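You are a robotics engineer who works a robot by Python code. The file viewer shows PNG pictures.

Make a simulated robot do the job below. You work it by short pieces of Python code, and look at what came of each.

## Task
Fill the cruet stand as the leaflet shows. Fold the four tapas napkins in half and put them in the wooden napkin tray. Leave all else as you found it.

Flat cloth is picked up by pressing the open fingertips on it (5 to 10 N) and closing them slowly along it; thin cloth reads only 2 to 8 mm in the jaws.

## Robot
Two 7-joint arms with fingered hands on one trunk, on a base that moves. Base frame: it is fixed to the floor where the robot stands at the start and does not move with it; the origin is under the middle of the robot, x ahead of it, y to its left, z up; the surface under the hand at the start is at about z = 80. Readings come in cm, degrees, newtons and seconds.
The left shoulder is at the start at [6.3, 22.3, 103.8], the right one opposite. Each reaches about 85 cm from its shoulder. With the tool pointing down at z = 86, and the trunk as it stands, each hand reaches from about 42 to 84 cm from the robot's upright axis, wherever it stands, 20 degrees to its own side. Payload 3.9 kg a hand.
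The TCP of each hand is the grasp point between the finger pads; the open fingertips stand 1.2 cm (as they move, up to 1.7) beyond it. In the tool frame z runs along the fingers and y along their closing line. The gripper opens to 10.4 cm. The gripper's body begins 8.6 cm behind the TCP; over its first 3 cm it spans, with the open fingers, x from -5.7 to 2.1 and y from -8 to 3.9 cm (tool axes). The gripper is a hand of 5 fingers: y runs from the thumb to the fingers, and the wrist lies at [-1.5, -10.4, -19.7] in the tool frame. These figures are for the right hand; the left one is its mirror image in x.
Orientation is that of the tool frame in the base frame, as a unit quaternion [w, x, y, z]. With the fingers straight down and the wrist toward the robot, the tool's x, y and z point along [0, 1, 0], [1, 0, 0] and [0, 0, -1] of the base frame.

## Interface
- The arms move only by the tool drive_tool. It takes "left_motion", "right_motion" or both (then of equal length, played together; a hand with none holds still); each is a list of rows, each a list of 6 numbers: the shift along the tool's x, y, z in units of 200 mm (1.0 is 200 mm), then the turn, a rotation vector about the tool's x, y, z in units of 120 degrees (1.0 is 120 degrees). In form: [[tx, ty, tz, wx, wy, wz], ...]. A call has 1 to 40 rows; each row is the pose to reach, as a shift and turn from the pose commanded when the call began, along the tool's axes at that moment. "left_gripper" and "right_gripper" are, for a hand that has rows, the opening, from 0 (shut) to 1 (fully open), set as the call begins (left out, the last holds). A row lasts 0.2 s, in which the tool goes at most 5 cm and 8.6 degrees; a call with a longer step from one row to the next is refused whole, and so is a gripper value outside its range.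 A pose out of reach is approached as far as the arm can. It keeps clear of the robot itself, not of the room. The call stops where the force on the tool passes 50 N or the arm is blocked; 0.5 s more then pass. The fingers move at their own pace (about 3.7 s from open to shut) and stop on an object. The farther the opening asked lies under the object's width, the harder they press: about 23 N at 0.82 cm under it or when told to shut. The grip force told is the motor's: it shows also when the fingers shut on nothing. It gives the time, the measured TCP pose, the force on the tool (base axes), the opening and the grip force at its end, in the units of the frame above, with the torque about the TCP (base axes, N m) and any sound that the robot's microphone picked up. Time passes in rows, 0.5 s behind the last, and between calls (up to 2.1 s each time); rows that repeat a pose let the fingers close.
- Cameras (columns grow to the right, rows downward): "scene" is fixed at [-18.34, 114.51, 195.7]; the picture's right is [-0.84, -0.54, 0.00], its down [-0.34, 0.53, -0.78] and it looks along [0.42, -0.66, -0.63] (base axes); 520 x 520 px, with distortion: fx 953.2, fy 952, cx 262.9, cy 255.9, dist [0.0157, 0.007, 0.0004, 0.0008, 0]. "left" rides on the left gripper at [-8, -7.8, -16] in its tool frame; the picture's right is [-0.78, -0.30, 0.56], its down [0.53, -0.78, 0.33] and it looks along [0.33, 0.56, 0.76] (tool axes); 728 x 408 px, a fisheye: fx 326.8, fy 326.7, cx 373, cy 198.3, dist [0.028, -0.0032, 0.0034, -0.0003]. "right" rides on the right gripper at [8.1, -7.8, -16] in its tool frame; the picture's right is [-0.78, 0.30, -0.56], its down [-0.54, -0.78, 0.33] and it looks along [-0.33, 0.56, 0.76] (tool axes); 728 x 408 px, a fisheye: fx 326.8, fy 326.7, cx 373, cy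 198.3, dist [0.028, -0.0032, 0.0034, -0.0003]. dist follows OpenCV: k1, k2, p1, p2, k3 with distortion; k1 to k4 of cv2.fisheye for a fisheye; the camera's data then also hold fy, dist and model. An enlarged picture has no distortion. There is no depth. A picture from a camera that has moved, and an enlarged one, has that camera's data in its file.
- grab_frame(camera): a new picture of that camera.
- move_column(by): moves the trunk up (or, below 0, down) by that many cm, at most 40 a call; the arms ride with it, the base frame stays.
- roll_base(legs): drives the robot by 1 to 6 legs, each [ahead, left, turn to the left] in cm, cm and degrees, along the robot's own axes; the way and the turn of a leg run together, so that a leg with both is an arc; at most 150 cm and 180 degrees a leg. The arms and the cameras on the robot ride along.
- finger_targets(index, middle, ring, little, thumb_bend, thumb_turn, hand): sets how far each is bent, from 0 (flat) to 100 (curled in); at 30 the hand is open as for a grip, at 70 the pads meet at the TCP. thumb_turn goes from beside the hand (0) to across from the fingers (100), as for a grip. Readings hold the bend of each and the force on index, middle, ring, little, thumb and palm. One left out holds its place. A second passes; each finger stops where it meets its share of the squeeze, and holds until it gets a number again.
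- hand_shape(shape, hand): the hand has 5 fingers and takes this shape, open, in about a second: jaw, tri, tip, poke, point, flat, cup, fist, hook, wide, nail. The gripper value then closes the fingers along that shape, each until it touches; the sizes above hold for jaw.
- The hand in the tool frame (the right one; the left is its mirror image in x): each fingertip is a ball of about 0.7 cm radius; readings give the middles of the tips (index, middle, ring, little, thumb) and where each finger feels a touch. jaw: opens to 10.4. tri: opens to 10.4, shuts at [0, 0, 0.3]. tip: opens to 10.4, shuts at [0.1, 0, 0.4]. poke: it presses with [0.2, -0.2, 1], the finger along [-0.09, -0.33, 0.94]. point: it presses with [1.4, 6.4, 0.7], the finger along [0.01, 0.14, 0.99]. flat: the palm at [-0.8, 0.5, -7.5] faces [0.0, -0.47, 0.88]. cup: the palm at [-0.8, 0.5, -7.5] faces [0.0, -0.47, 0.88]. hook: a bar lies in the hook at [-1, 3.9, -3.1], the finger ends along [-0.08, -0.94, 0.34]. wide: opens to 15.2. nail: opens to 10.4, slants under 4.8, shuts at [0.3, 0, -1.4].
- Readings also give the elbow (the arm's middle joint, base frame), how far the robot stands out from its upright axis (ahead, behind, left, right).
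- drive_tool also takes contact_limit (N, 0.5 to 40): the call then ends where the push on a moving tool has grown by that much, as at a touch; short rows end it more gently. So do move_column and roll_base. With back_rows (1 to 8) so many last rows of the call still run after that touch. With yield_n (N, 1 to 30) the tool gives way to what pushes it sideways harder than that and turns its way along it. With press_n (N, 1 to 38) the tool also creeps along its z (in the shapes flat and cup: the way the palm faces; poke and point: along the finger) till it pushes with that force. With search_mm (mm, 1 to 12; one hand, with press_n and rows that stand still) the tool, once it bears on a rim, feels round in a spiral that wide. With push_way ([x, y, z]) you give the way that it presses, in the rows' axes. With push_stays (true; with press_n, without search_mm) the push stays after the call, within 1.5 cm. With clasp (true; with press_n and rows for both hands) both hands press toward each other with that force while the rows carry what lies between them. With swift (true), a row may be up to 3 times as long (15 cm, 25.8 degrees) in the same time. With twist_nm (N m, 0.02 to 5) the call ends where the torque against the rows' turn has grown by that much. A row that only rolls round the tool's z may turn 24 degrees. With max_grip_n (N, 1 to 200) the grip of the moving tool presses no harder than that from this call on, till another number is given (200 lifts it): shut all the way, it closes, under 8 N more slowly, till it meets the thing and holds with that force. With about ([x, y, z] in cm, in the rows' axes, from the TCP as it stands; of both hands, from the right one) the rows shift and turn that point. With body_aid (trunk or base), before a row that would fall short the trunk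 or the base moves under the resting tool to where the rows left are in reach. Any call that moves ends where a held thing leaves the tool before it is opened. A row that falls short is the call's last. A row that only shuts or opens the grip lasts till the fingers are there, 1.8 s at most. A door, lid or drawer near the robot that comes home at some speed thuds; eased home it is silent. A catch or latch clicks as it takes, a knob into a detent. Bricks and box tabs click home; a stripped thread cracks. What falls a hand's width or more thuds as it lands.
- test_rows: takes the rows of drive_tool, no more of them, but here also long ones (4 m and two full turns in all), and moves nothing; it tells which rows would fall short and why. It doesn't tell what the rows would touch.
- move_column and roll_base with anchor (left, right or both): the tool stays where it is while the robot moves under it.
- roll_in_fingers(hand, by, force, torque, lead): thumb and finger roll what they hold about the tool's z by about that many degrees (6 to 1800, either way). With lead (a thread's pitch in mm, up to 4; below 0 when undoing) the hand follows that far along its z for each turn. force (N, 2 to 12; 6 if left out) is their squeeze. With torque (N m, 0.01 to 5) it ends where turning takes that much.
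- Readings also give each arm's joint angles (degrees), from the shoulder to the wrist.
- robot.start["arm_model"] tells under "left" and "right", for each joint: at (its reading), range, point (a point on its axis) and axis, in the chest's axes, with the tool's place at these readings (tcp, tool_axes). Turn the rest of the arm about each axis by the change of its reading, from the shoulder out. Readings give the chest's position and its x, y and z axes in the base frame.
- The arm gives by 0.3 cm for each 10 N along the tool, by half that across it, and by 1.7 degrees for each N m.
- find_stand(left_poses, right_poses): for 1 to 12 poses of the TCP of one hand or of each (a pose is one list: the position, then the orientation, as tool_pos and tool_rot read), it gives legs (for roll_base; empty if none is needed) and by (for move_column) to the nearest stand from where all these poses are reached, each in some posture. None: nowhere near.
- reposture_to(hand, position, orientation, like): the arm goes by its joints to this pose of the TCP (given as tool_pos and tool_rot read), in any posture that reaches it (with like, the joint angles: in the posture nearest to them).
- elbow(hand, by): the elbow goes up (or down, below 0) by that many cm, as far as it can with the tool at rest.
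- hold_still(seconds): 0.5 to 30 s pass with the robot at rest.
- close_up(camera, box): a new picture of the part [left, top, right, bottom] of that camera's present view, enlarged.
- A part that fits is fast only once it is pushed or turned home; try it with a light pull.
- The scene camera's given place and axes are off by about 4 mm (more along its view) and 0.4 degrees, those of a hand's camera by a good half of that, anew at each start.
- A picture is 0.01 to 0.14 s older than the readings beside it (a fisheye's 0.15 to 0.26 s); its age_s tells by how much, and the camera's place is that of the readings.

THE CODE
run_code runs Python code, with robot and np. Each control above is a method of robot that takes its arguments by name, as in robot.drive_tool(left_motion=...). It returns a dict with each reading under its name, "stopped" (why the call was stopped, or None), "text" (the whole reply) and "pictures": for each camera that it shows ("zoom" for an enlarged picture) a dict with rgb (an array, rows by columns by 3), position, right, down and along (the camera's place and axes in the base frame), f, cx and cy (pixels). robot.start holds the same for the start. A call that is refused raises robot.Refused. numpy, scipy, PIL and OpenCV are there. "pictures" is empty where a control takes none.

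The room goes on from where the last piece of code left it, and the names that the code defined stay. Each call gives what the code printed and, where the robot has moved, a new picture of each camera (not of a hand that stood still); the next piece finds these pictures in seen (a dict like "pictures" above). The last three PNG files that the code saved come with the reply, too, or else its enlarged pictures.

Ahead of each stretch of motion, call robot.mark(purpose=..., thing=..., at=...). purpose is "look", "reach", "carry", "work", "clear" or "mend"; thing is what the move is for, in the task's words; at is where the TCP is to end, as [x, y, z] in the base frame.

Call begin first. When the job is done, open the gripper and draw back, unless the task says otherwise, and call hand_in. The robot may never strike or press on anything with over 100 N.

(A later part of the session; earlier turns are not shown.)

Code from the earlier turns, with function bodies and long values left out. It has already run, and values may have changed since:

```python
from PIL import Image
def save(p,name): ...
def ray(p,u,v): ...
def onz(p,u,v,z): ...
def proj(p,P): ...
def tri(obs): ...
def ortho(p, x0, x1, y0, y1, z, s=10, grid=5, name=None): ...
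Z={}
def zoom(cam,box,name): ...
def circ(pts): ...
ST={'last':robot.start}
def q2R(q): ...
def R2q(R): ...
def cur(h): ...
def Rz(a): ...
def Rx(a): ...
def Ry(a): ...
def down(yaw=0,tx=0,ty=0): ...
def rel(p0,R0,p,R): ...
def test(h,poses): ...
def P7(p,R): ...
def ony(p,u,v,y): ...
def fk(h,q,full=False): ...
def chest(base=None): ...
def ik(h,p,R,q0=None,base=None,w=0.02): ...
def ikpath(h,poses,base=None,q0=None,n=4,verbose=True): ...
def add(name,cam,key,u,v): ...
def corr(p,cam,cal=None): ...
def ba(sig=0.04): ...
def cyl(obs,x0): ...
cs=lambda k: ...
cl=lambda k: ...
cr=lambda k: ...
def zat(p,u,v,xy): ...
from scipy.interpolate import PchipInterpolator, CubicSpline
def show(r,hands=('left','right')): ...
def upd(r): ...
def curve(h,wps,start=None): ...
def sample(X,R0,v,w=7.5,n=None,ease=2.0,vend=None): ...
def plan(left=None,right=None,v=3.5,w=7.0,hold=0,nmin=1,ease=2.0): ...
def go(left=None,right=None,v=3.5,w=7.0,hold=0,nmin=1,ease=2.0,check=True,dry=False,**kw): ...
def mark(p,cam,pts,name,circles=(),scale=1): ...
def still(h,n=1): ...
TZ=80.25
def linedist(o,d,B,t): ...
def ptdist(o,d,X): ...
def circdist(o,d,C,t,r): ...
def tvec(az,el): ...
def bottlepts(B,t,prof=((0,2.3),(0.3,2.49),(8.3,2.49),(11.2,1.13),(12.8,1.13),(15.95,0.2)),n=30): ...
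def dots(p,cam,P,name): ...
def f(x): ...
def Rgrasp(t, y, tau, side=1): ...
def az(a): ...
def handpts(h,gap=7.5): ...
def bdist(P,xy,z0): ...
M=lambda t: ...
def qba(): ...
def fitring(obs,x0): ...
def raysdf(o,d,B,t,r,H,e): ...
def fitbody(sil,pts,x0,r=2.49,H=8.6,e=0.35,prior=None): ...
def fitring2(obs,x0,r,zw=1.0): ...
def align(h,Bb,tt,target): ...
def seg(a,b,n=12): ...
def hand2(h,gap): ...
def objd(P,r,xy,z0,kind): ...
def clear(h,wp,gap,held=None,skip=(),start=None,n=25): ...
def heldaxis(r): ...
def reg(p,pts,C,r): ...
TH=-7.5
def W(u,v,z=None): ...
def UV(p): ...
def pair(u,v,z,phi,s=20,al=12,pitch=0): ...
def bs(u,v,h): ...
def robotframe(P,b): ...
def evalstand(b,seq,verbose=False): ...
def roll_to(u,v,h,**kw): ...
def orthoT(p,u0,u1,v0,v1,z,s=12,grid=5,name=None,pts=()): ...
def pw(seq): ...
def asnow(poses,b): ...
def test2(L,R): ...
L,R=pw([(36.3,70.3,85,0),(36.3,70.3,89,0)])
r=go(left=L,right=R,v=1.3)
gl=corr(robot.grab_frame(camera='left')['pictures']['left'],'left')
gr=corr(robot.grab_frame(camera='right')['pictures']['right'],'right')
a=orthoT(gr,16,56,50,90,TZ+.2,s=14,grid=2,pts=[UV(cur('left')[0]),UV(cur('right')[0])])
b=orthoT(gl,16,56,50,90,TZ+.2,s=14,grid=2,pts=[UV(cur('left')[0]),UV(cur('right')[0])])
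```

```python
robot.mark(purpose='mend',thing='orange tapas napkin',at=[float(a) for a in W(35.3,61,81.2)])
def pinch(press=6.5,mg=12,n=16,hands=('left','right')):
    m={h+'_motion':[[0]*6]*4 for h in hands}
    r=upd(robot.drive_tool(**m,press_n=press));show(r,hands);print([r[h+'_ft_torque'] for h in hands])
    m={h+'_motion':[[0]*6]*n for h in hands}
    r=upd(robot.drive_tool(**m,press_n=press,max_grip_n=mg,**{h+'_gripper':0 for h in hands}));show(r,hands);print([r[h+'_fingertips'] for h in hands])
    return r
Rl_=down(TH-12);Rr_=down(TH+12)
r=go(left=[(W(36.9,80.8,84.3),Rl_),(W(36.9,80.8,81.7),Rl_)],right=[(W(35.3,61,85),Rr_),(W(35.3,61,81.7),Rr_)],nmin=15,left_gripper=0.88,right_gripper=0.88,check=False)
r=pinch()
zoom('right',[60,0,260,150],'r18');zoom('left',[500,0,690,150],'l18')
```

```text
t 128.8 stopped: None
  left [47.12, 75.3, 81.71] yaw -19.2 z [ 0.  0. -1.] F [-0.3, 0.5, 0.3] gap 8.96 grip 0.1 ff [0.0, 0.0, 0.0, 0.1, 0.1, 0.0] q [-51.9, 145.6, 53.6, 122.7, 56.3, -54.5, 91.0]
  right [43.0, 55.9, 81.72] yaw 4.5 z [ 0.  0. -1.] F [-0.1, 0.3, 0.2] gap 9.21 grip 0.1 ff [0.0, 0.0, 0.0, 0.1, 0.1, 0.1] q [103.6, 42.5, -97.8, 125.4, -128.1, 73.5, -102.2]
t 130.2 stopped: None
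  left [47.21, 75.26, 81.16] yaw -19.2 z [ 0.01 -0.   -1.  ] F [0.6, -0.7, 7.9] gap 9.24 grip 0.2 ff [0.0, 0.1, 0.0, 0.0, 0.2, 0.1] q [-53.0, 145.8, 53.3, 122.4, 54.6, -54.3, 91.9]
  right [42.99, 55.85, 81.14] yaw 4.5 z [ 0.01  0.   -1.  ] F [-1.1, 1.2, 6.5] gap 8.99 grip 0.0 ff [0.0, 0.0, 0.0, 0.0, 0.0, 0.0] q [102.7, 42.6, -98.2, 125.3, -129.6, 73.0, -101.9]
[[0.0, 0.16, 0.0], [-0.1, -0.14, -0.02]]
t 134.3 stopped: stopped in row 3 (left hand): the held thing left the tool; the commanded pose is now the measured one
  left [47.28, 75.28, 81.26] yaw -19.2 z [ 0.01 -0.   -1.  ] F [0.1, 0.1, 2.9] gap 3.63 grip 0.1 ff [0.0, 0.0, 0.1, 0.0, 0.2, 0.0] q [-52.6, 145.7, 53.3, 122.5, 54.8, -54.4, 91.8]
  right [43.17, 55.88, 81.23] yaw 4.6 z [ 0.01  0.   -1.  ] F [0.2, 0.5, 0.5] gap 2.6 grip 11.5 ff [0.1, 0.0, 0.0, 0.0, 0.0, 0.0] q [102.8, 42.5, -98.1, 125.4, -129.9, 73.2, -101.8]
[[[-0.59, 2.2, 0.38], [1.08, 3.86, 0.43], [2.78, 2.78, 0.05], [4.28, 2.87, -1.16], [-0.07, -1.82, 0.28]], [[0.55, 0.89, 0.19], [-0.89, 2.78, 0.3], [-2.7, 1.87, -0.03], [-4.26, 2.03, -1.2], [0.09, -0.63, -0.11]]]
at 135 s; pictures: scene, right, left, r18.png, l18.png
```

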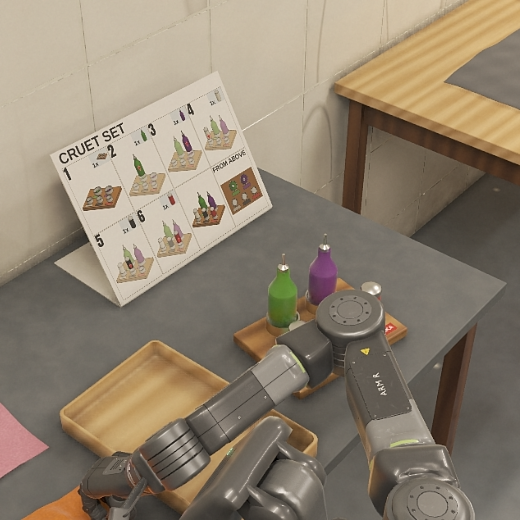

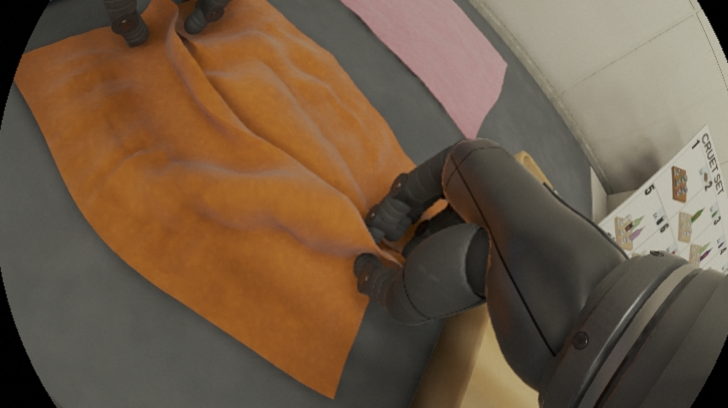

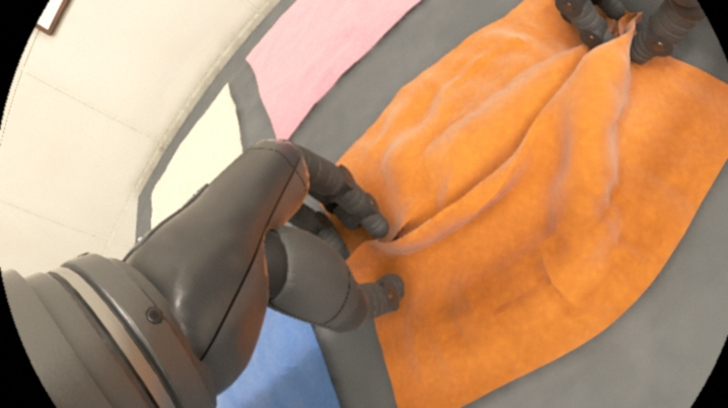

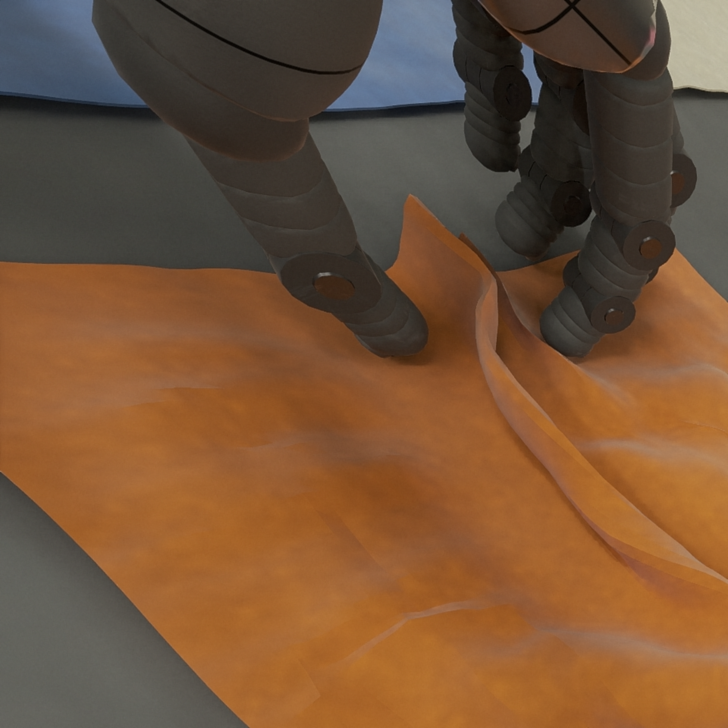

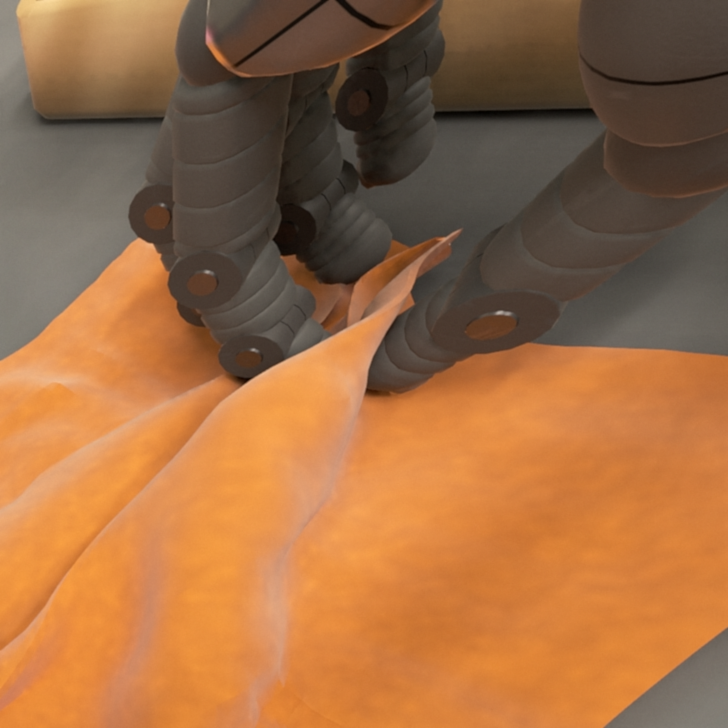

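```python
m=[[0,0,-0.08/20,0,0,0]]*5
r=upd(robot.drive_tool(left_motion=m,right_motion=m,left_gripper=0,right_gripper=0,max_grip_n=14));show(r);print(r['left_fingertips'],r['right_fingertips'])
zoom('right',[60,0,260,150],'r18');zoom('left',[500,0,690,150],'l18')
```

```text
t 138.2 stopped: None
  left [47.29, 75.27, 81.32] yaw -19.2 z [ 0.01 -0.   -1.  ] F [0.1, 0.0, 3.1] gap 0.0 grip 13.8 ff [0.0, 0.0, 0.1, 0.0, 0.0, 0.0] q [-52.6, 145.8, 53.3, 122.5, 54.9, -54.4, 91.7]
  right [43.15, 55.92, 81.33] yaw 4.6 z [ 0.01  0.   -1.  ] F [0.7, 1.0, 1.9] gap 0.81 grip 14.4 ff [0.1, 0.0, 0.1, 0.0, 0.0, 0.1] q [102.8, 42.5, -98.0, 125.4, -129.7, 73.2, -101.8]
[[-0.74, 0.43, 0.52], [1.07, 0.98, 0.37], [2.78, 0.04, 0.12], [4.31, 0.19, -1.27], [0.02, -0.57, 0.29]] [[0.62, 0.67, 0.49], [-1.11, 1.8, 0.3], [-2.77, 0.88, 0.05], [-4.29, 0.83, -1.21], [0.0, -0.47, 0.11]]
at 139 s; pictures: scene, right, left, r18.png, l18.png
```

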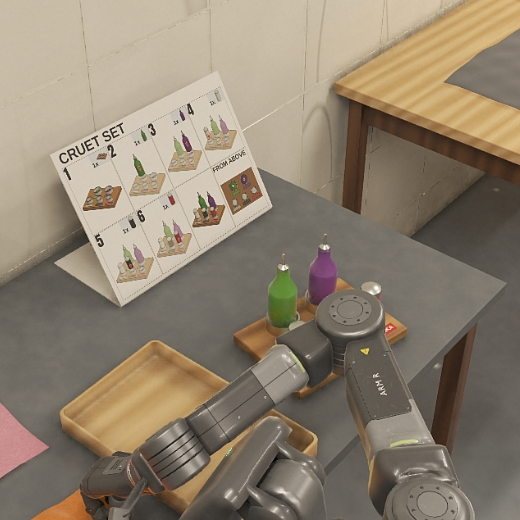

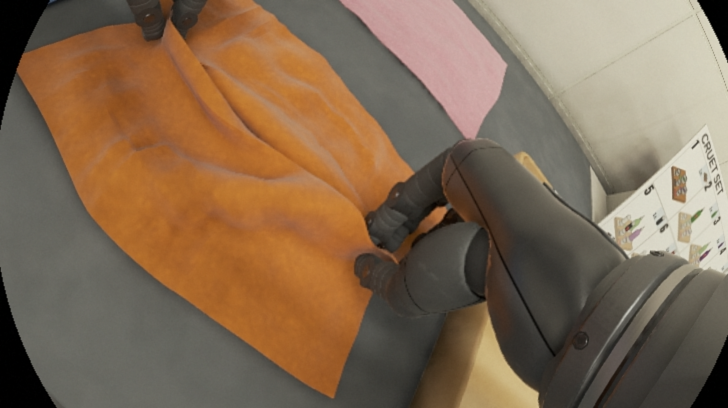

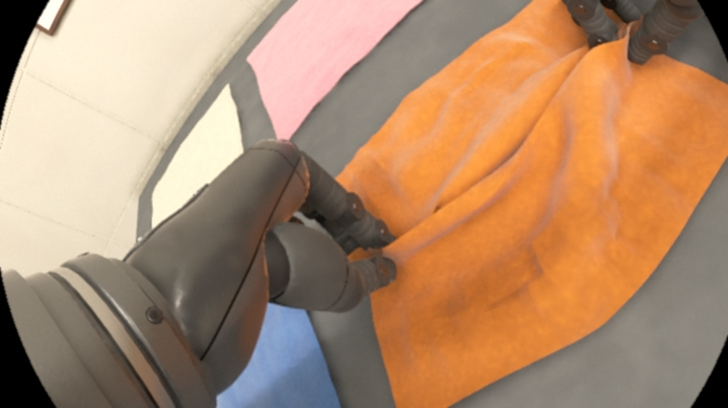

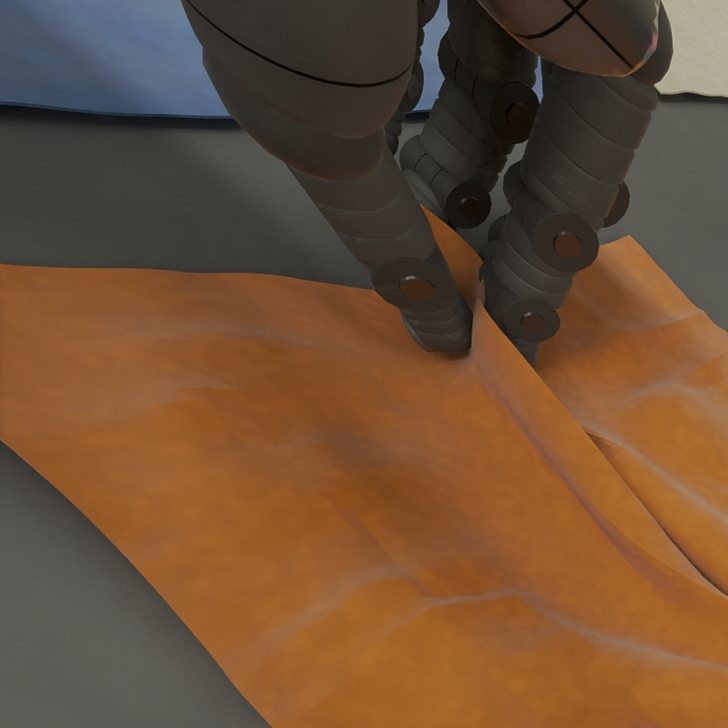

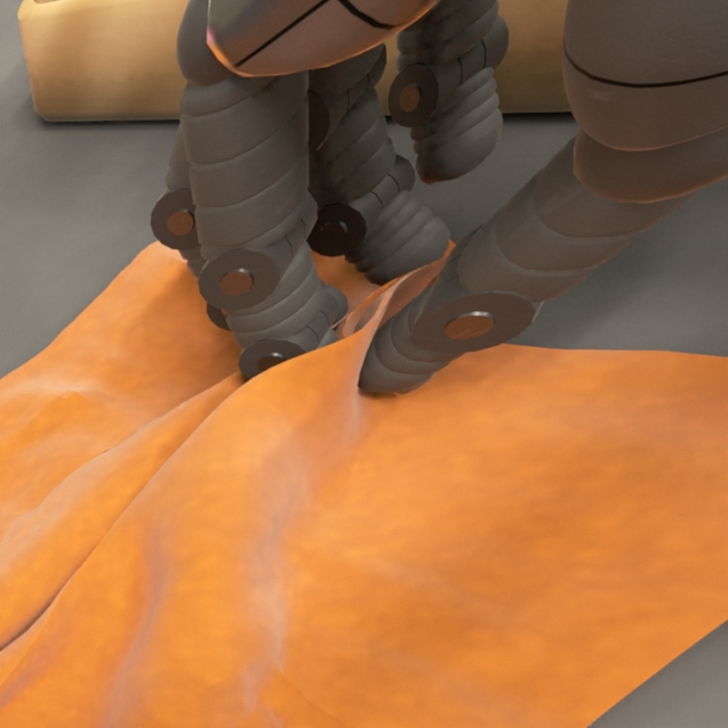

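```python
robot.mark(purpose='work',thing='orange tapas napkin',at=[float(a) for a in W(37,61,96)])
L,R=pw([(36.1,70.9,84,2),(36.1,70.9,90,0),(36.1,70.9,95.5,0)])
r=go(left=L,right=R,v=1.2,ease=3)
print(r['left_fingertips'],r['right_fingertips'])
```

```text
t 142.3 stopped: None
  left [46.33, 75.5, 95.46] yaw -19.3 z [-0. -0. -1.] F [-0.3, 0.0, 0.2] gap 0.0 grip 14.7 ff [0.1, 0.0, 0.0, 0.1, 0.1, 0.0] q [-37.4, 141.5, 64.3, 120.1, 83.4, -61.8, 72.6]
  right [43.77, 55.65, 95.45] yaw 4.6 z [ 0. -0. -1.] F [0.0, 0.6, 0.1] gap 0.5 grip 14.2 ff [0.0, 0.0, 0.2, 0.1, 0.0, 0.0] q [117.6, 41.7, -86.5, 119.6, -105.8, 81.7, -112.6]
[[-0.54, 0.68, 0.48], [1.02, 0.85, 0.25], [2.78, 0.0, -0.06], [4.31, 0.19, -1.27], [0.25, -0.48, 0.25]] [[0.62, 0.67, 0.49], [-1.09, 1.53, 0.38], [-2.83, 0.61, -0.03], [-4.17, 0.78, -1.21], [-0.02, -0.43, 0.09]]
at 142 s; pictures: scene, right, left
```

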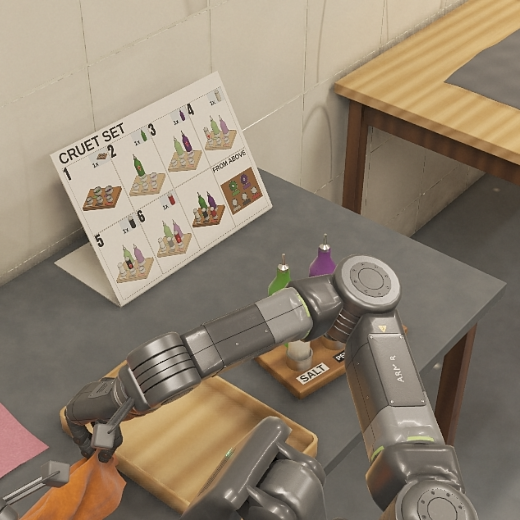

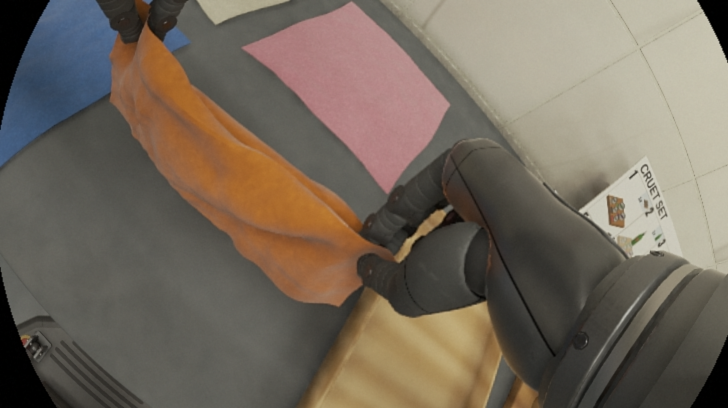

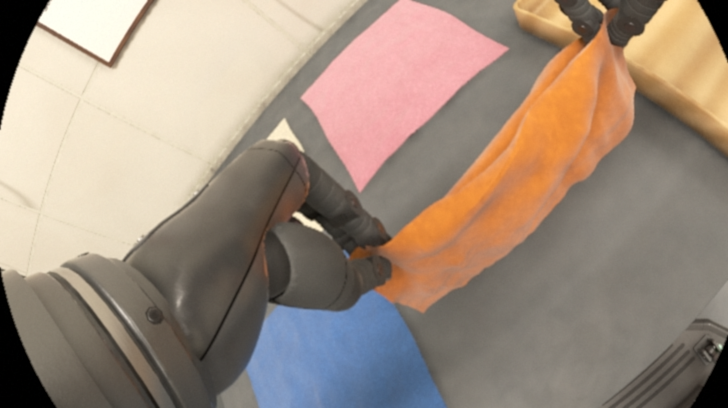

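```python
zoom('scene',[30,420,150,520],'s21');zoom('right',[90,0,400,330],'r21');zoom('left',[340,0,660,330],'l21')
```

```text
at 143 s; pictures: s21.png, r21.png, l21.png
```

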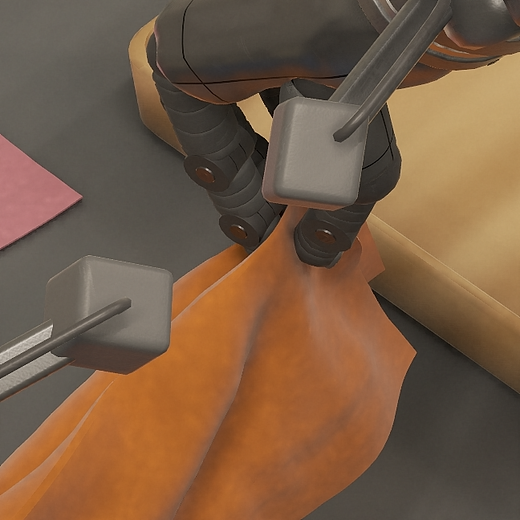

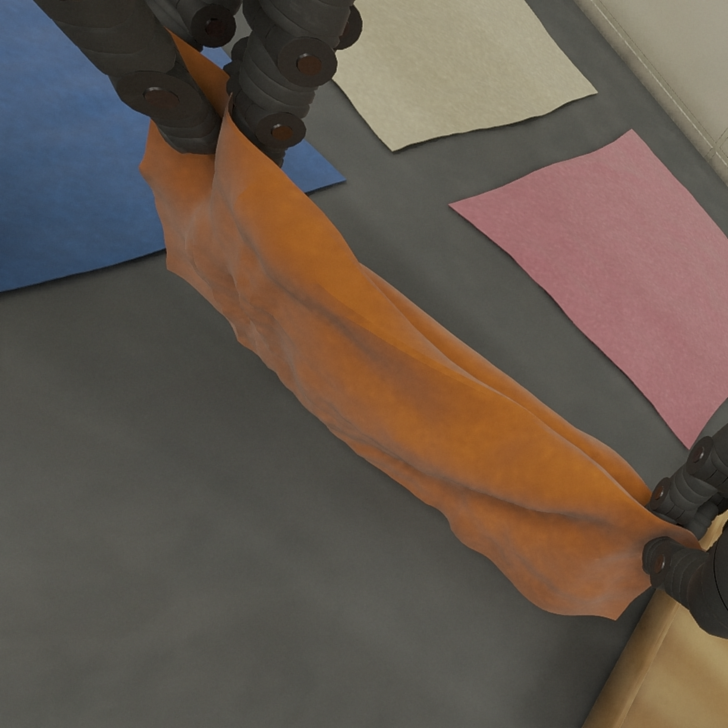

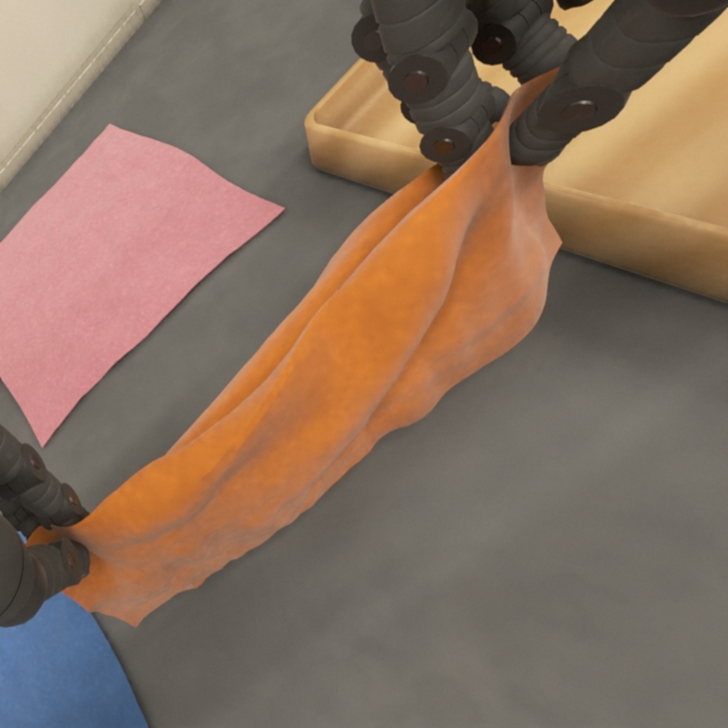

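```python
for nm,o in (('right corner',[(cr('r21'),615,620),(cl('l21'),562,243)]),('left corner',[(cr('r21'),166,268),(cl('l21'),136,626)]),('mid bottom',[(cr('r21'),450,525),(cl('l21'),420,420)])):
    X,e=tri(o);print(nm,UV(X),X[2],e)
print('tray rim',tri([(cl('l21'),305,122),(corr(Z['S6'],'scene'),60,413)]))
TB=(-2.5,82,-46)
def topresent(seq,b):
    L,R=pw(seq);return asnow(L,bs(*b)),asnow(R,bs(*b))
L0_,R0_=topresent([(38.8,57.5,96,-88,21)],TB)
ty=topresent([(38.8,56.5,93.5,-90,21),(38.8,47,91,-90,21),(38.8,40,86,-90,21),(38.8,35.5,83,-90,21),(38.8,35,91,-90,21)],TB)
print(UV(L0_[0][0]),UV(R0_[0][0]))
print(test2(L0_+ty[0],R0_+ty[1]))
```

```text
right corner [35.64 57.47] 86.76534732300055 [0.02886019769347419, 0.028860197693466882]
left corner [35.15 83.98] 85.23477217868908 [0.03240665945802763, 0.03240665945803284]
mid bottom [33.27 67.34] 88.64275960060137 [0.124923316136033, 0.12492331613604117]
tray rim (array([61.35, 46.  , 84.28]), [0.05021137372829539, 0.050211373728278934])
[41.14 91.61] [27.07 76.03]
left hand would fall short: row 4, 5, 6 (row 4: joint 1, 2 at its end (1 is at the shoulder); short by 4.9 cm and 0.0 degrees; another posture of the arm reaches the last pose; with body_aid the robot looks for a place from which the rows are in reach)
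left fingertips at the last pose, as now bent (base frame): [[66.8, 66.7, 90.5], [68.3, 67.3, 90.7], [69.5, 68.8, 91.0], [70.9, 69.2, 92.2], [67.0, 68.1, 90.7]]
right fingertips at the last pose, as now bent (base frame): [[51.4, 54.5, 90.5], [51.0, 52.7, 90.7], [49.2, 52.0, 91.0], [48.4, 50.8, 92.2], [50.1, 54.7, 90.9]]
at 143 s; pictures: scene
```

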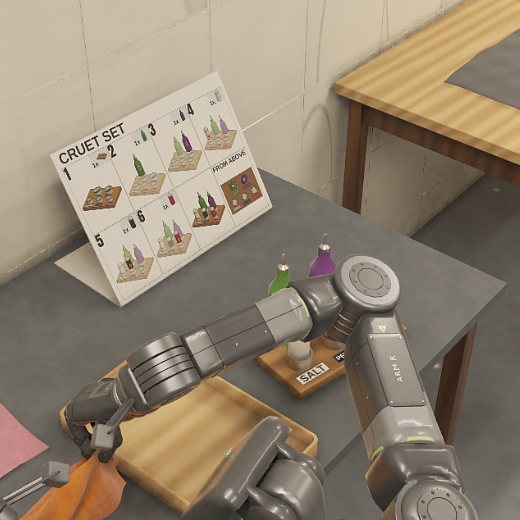

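```python
for TB in [(-3,80,-50),(-2,78,-48),(-2,76,-46),(-3,76,-50)]:
    L0_,R0_=topresent([(38.8,57,95,-88,21)],TB)
    ty=topresent([(38.8,55.5,92,-90,21),(38.8,47,89.5,-90,21),(38.8,40,85.5,-90,21),(38.8,35.5,83,-90,21),(38.8,35,91,-90,21)],TB)
    print(TB,UV(L0_[0][0]),UV(R0_[0][0]),[l[:170] for l in test2(L0_+ty[0],R0_+ty[1]).split('\n') if 'fingertips' not in l])
```

```text
(-3, 80, -50) [38.77 96.63] [25.81 80.11] ['left hand would fall short: row 5, 6 (row 5: joint 1, 2 at its end (1 is at the shoulder); short by 3.8 cm and 0.0 degrees; another posture of the arm reaches the last po']
(-2, 78, -48) [37.47 95.44] [23.94 79.37] ['left hand would fall short: row 5, 6 (row 5: joint 1, 2 at its end (1 is at the shoulder); short by 3.5 cm and 0.0 degrees; another posture of the arm reaches the last po']
(-2, 76, -46) [36.85 95.08] [22.77 79.5 ] ['left hand would fall short: row 5, 6 (row 5: joint 1, 2 at its end (1 is at the shoulder); short by 3.2 cm and 0.0 degrees; another posture of the arm reaches the last po']
(-3, 76, -50) [35.71 99.21] [22.75 82.69] ['every row is in reach']
at 143 s; pictures: scene
```

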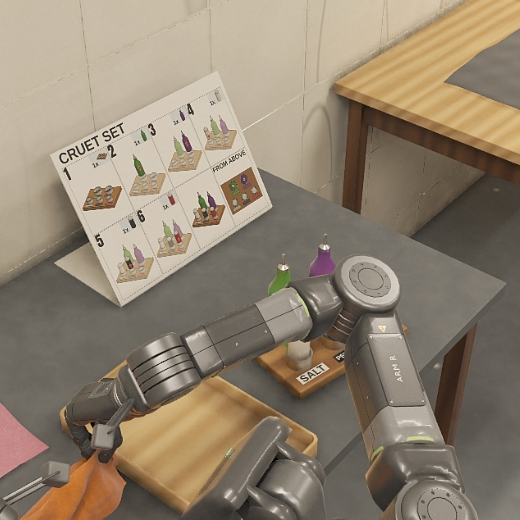

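```python
TB=(-3,75.5,-50)
L0_,R0_=topresent([(38.8,57,96,-87,21)],TB)
robot.mark(purpose='carry',thing='orange tapas napkin',at=[float(a) for a in W(28.3,35.5,83)])
def pairstate():
    a,Ra=cur('left');b,Rb=cur('right');c=(a+b)/2;d=a-b
    return (*UV(c),c[2],np.degrees(np.arctan2(d[1],d[0]))-90-TH,np.linalg.norm(d))
def pairgo(seq,n_sub=6,**kw):
    # waypoints in pair coordinates (u,v,z,phi,s[,al,pitch]); the spacing is kept all along the way
    full=lambda s_:np.array(list(s_)+[20,12,0][len(s_)-4:],float)
    st=full(pairstate());st[5:]=PS.get('tail',[12,0]);K=np.array([st]+[full(s_) for s_ in seq])
    d=np.maximum(np.linalg.norm(np.diff(K[:,:3],axis=0),axis=1),np.abs(np.diff(K[:,3]))*0.3)+np.abs(np.diff(K[:,6]))*0.1+1e-3;s=np.r_[0,np.cumsum(d)]
    f=PchipInterpolator(s,K);dense=[tuple(f(t)) for t in np.linspace(0,s[-1],n_sub*len(seq)+1)[1:]]
    L,R=pw(dense);r=go(left=L,right=R,**kw)
    if not kw.get('dry'): PS['tail']=list(K[-1,5:])
    return r
PS={}
def present(s_,b):
    n=ST['last']['robot x, y, heading'];t=bs(*b);c=Rz(n[2]-t[2])@(W(s_[0],s_[1],0)-np.array([t[0],t[1],0]))+np.array([n[0],n[1],0])
    return (*UV(c),s_[2],s_[3]+n[2]-t[2],*s_[4:])
print(pairstate(),present((38.8,57,96,-87,21),TB))
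r=pairgo([present((38.8,57,96,-87,21),TB)],v=2.5,w=5,ease=3)
if r['stopped'] is None:
    r=roll_to(*TB);print(pairstate())
```

```text
(np.float64(36.10533595006027), np.float64(70.89420174410094), np.float64(95.455), np.float64(0.15128411167434308), np.float64(20.014399816132386)) (np.float64(28.84563360504133), np.float64(91.27035727501116), 96, -37.099999999999994, 21)
t 146.3 stopped: None
  left [47.98, 94.29, 95.94] yaw -57.0 z [ 0. -0. -1.] F [-1.9, -1.5, -0.1] gap 0.0 grip 14.1 ff [0.0, 0.0, 0.0, 0.1, 0.1, 0.0] q [-40.1, 107.8, 65.7, 108.2, 114.6, -63.4, -16.1]
  right [33.26, 79.44, 96.03] yaw -32.9 z [ 0.  0. -1.] F [1.8, 1.9, 0.7] gap 0.5 grip 13.8 ff [0.0, 0.0, 0.0, 0.1, 0.0, 0.1] q [137.5, -11.8, -92.1, 100.8, -82.6, 100.4, -46.5]
base [6.63, 74.96, -57.6] uv [-3.21 75.18] -50.1
t 149.3 stopped: None
  left [56.53, 50.21, 95.9] yaw -107.1 z [ 0. -0. -1.] F [-1.5, 0.4, 0.1] gap 0.0 grip 14.2 ff [0.1, 0.0, 0.0, 0.0, 0.0, 0.1] q [-40.1, 107.8, 65.7, 108.1, 114.5, -63.4, -16.1]
  right [35.67, 51.98, 96.04] yaw -82.9 z [ 0.  0. -1.] F [2.1, 0.2, 0.3] gap 0.47 grip 14.1 ff [0.1, 0.0, 0.1, 0.0, 0.0, 0.1] q [137.5, -11.8, -92.1, 100.8, -82.6, 100.4, -46.7]
(np.float64(39.03637231784912), np.float64(56.67513265323922), np.float64(95.97), np.float64(-87.35000917743419), np.float64(20.935426912293906))
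at 149 s; pictures: scene, right, left
```

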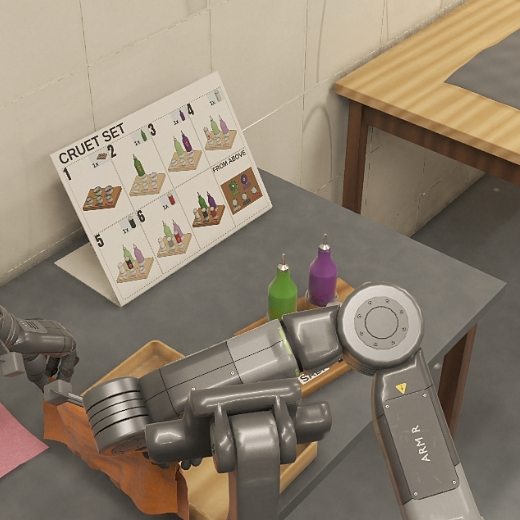

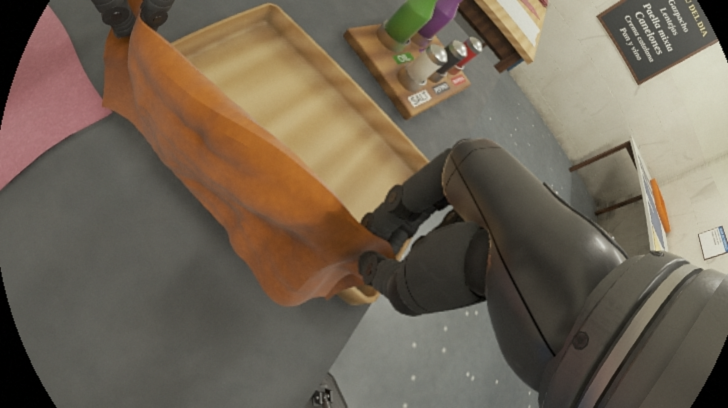

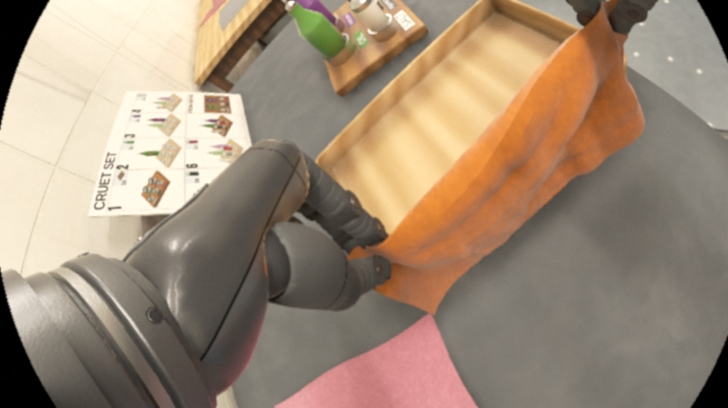

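```python
zoom('scene',[20,370,200,520],'s22');zoom('right',[150,0,440,200],'r22');zoom('left',[300,0,600,240],'l22')
```

```text
at 151 s; pictures: s22.png, r22.png, l22.png
```

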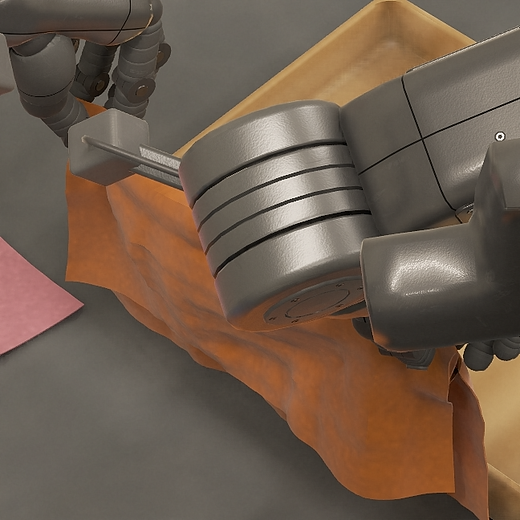

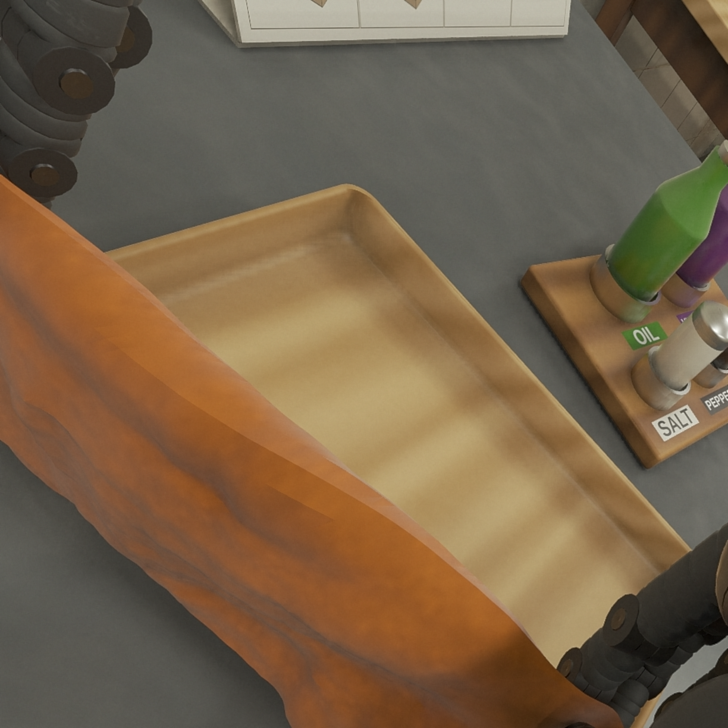

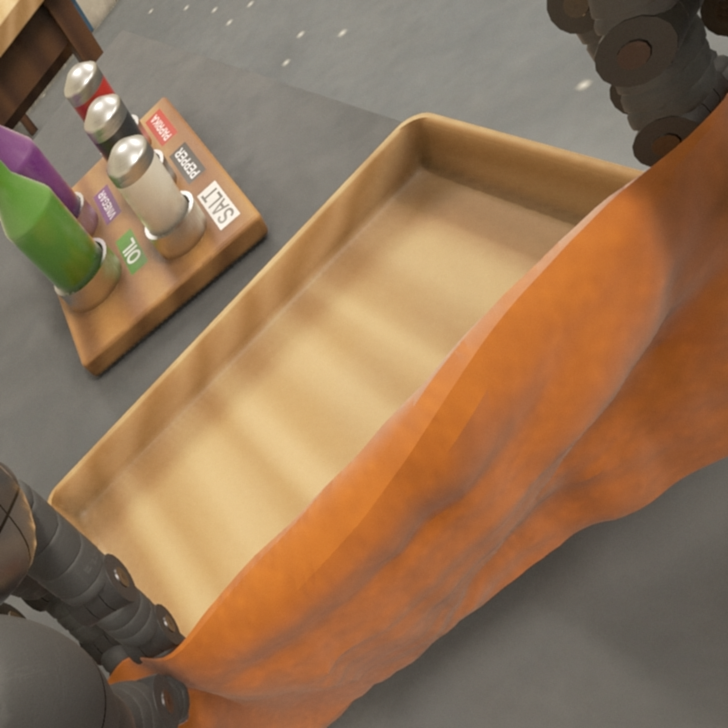

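```python
for nm,o in (('rim FR',[(cr('r22'),350,184),(cl('l22'),49,497)]),('floor FR',[(cr('r22'),345,235),(cl('l22'),85,513)]),('stand corner',[(cr('r22'),527,268),(cl('l22'),84,366)])):
    X,e=tri(o);print(nm,UV(X),X[2],e)
for z in (83.2,83.6,84):
    print(z,[UV(onz(cl('l22'),u,v,z)) for u,v in [(415,115),(640,171),(230,305)]],[UV(onz(cr('r22'),u,v,z)) for u,v in [(110,252),(540,388)]])
zoom('scene',[150,470,230,520],'s23');zoom('right',[250,220,400,330],'r23')
```

```text
rim FR [54.19 35.23] 86.35751800008457 [0.1442334058007788, 0.1442334058007751]
floor FR [54.01 34.54] 82.59959817288541 [0.036075701209057454, 0.0360757012090584]
stand corner [47.5  22.17] 82.7279233051565 [0.08448320994928228, 0.08448320994930794]
83.2 [array([20.85, 30.62]), array([20.19, 45.63]), array([36.67, 30.63])] [array([56.23, 47.69]), array([39.86, 30.92])]
83.6 [array([21.15, 31.11]), array([20.5 , 45.92]), array([36.76, 31.12])] [array([55.93, 47.94]), array([39.79, 31.41])]
84 [array([21.46, 31.61]), array([20.82, 46.21]), array([36.84, 31.62])] [array([55.63, 48.19]), array([39.72, 31.89])]
at 151 s; pictures: s23.png, r23.png
```

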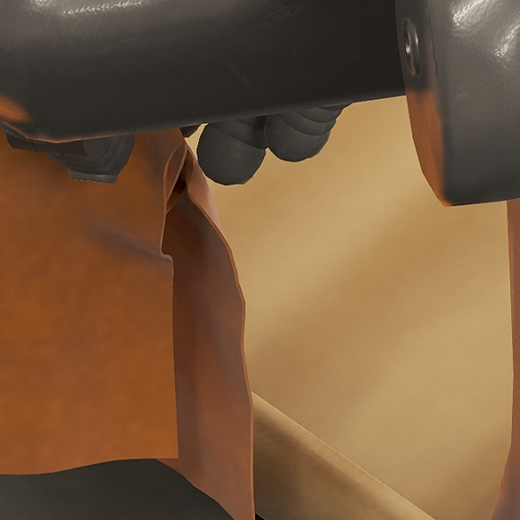

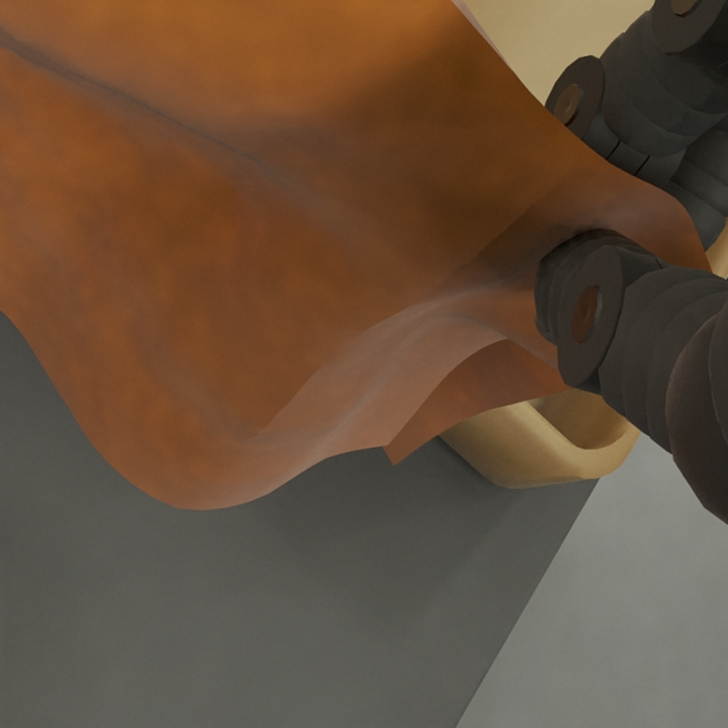

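```python
seq=[(38.6,55.8,92.5,-90,20.7),(38.5,52.5,90.5,-90,20.6),(38.5,47,88.3,-90,20.6),(38.5,41.5,85.3,-90,20.6),(38.5,37.0,83.3,-90,20.6)]
pairgo(seq,dry=True,v=1.6,ease=3)
```

```text
19 rows every row is in reach
left fingertips at the last pose, as now bent (base frame): [[52.5, 29.8, 82.9], [54.0, 29.2, 83.1], [55.8, 29.4, 83.4], [57.2, 28.7, 84.6], [53.6, 30.6, 83.2]]
right fingertips at the last pose, as now bent (base frame): [[33.6, 32.3, 82.8], [31.7, 31.5, 83.1], [30.0, 32.2, 83.3], [28.6, 32.0, 84.5], [32.6, 33.3, 83.2]]
at 151 s; pictures: scene
```

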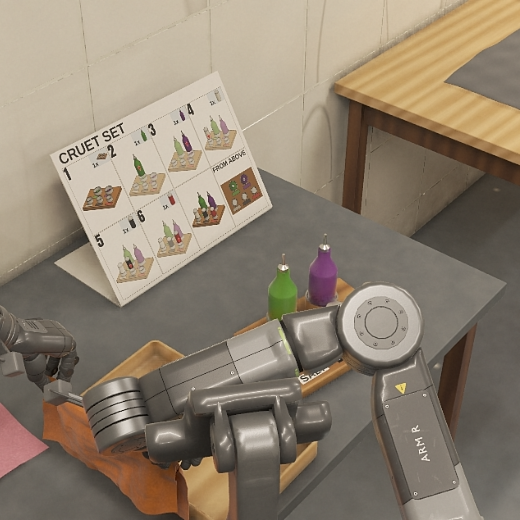

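```python
r=pairgo(seq,v=1.6,ease=3,check=False);print(pairstate(),r['left_elbow'],r['right_elbow'])
def trayview(name='o1.png',z=82):
    gl=corr(robot.grab_frame(camera='left')['pictures']['left'],'left');gr=corr(robot.grab_frame(camera='right')['pictures']['right'],'right');gs=corr(robot.close_up(camera='scene',box=[50,330,330,520])['pictures']['zoom'],'scene')
    ims=[orthoT(g,18,59,28,58,z,s=14,grid=5) for g in (gl,gr,gs)]
    Image.fromarray(np.concatenate(ims,1)).save(name)
trayview()
```

```text
t 154.9 stopped: None
  left [53.17, 30.26, 83.35] yaw -109.6 z [-0. -0. -1.] F [-0.4, 0.5, 0.5] gap 0.0 grip 13.8 ff [0.0, 0.0, 0.1, 0.0, 0.0, 0.1] q [-62.9, 142.1, 62.1, 80.6, 119.3, -39.6, -21.7]
  right [32.76, 32.98, 83.34] yaw -85.3 z [-0.  0. -1.] F [0.9, 0.3, 0.2] gap 0.47 grip 14.1 ff [0.0, 0.1, 0.1, 0.1, 0.1, 0.0] q [115.7, 9.7, -106.5, 105.0, -110.6, 92.6, -57.1]
(np.float64(38.47019027092774), np.float64(36.957544365374396), np.float64(83.345), np.float64(-90.09096572942236), np.float64(20.590449242306494)) [58.7, 69.3, 110.5] [4.9, 29.1, 111.7]
at 155 s; pictures: scene, right, left, o1.png
```

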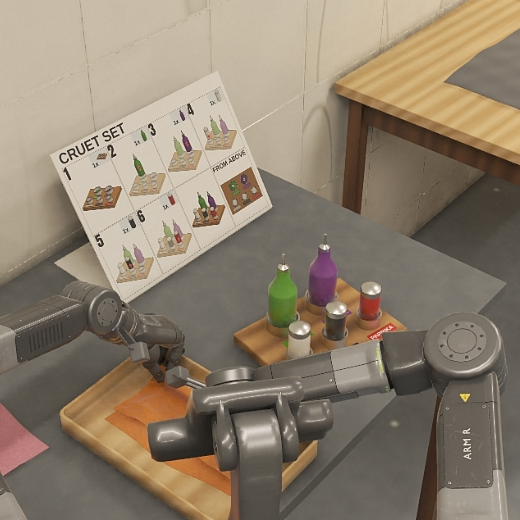

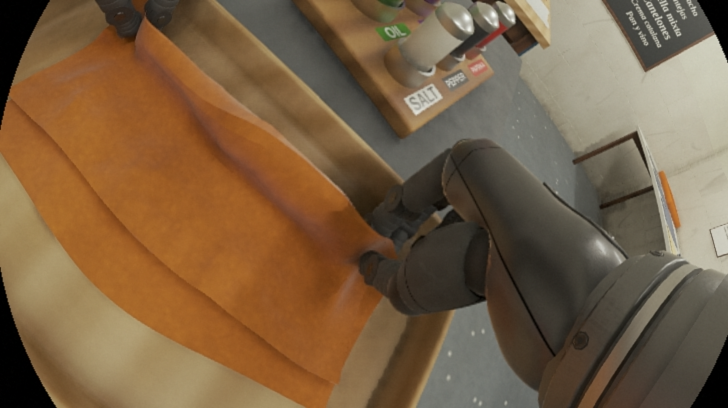

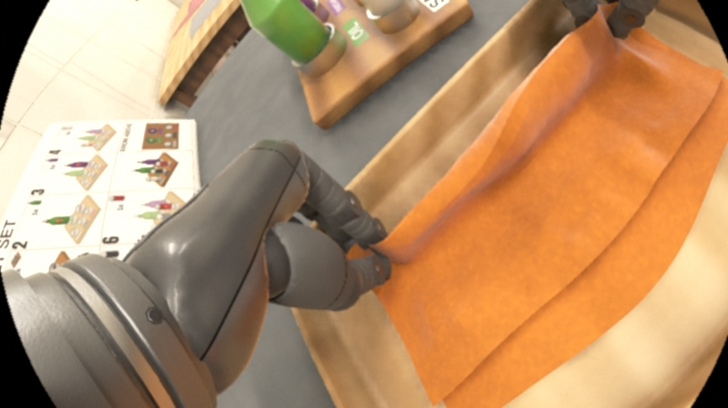

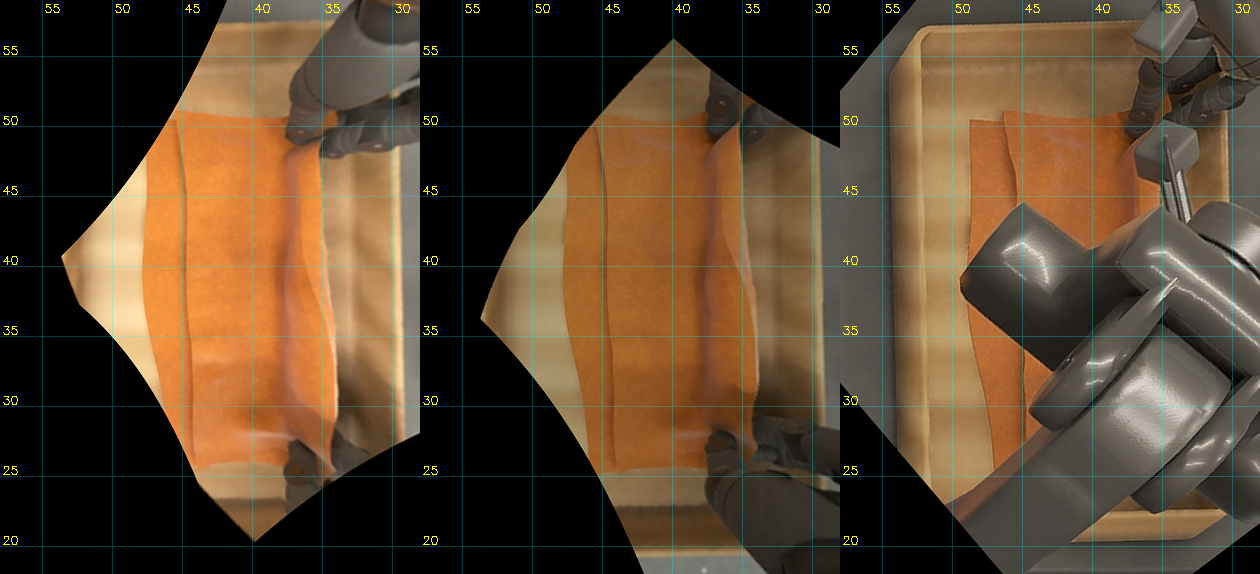

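```python
robot.mark(purpose='clear',thing='orange tapas napkin',at=[float(a) for a in W(28.3,38,88)])
r=upd(robot.drive_tool(left_motion=[[0]*6],right_motion=[[0]*6],left_gripper=0.22,right_gripper=0.22));show(r)
r=pairgo([(38.5,36.9,85.5,-90,20.6),(38.5,38.5,88,-90,20.6)],v=1.3)
trayview()
```

```text
t 156.0 stopped: None
  left [53.22, 30.26, 83.36] yaw -109.5 z [-0. -0. -1.] F [0.3, 0.3, 0.6] gap 2.39 grip 0.2 ff [0.0, 0.1, 0.1, 0.0, 0.0, 0.1] q [-62.9, 142.1, 62.1, 80.6, 119.3, -39.5, -21.7]
  right [32.75, 32.99, 83.33] yaw -85.3 z [-0. -0. -1.] F [0.3, 0.4, 0.3] gap 2.23 grip 0.1 ff [0.0, 0.0, 0.0, 0.1, 0.0, 0.0] q [115.7, 9.7, -106.5, 105.0, -110.6, 92.6, -57.1]
t 157.9 stopped: None
  left [53.39, 31.84, 87.99] yaw -109.6 z [ 0.01  0.   -1.  ] F [0.3, 0.4, 0.6] gap 2.39 grip 0.1 ff [0.0, 0.0, 0.1, 0.1, 0.1, 0.0] q [-57.1, 139.6, 62.4, 83.6, 120.0, -44.2, -20.0]
  right [33.02, 34.47, 88.0] yaw -85.8 z [-0.  0. -1.] F [0.2, 0.3, 0.4] gap 2.23 grip 0.0 ff [0.0, 0.1, 0.0, 0.1, 0.0, 0.0] q [120.0, 8.8, -102.0, 104.8, -105.0, 96.6, -58.2]
at 158 s; pictures: scene, right, left, o1.png
```

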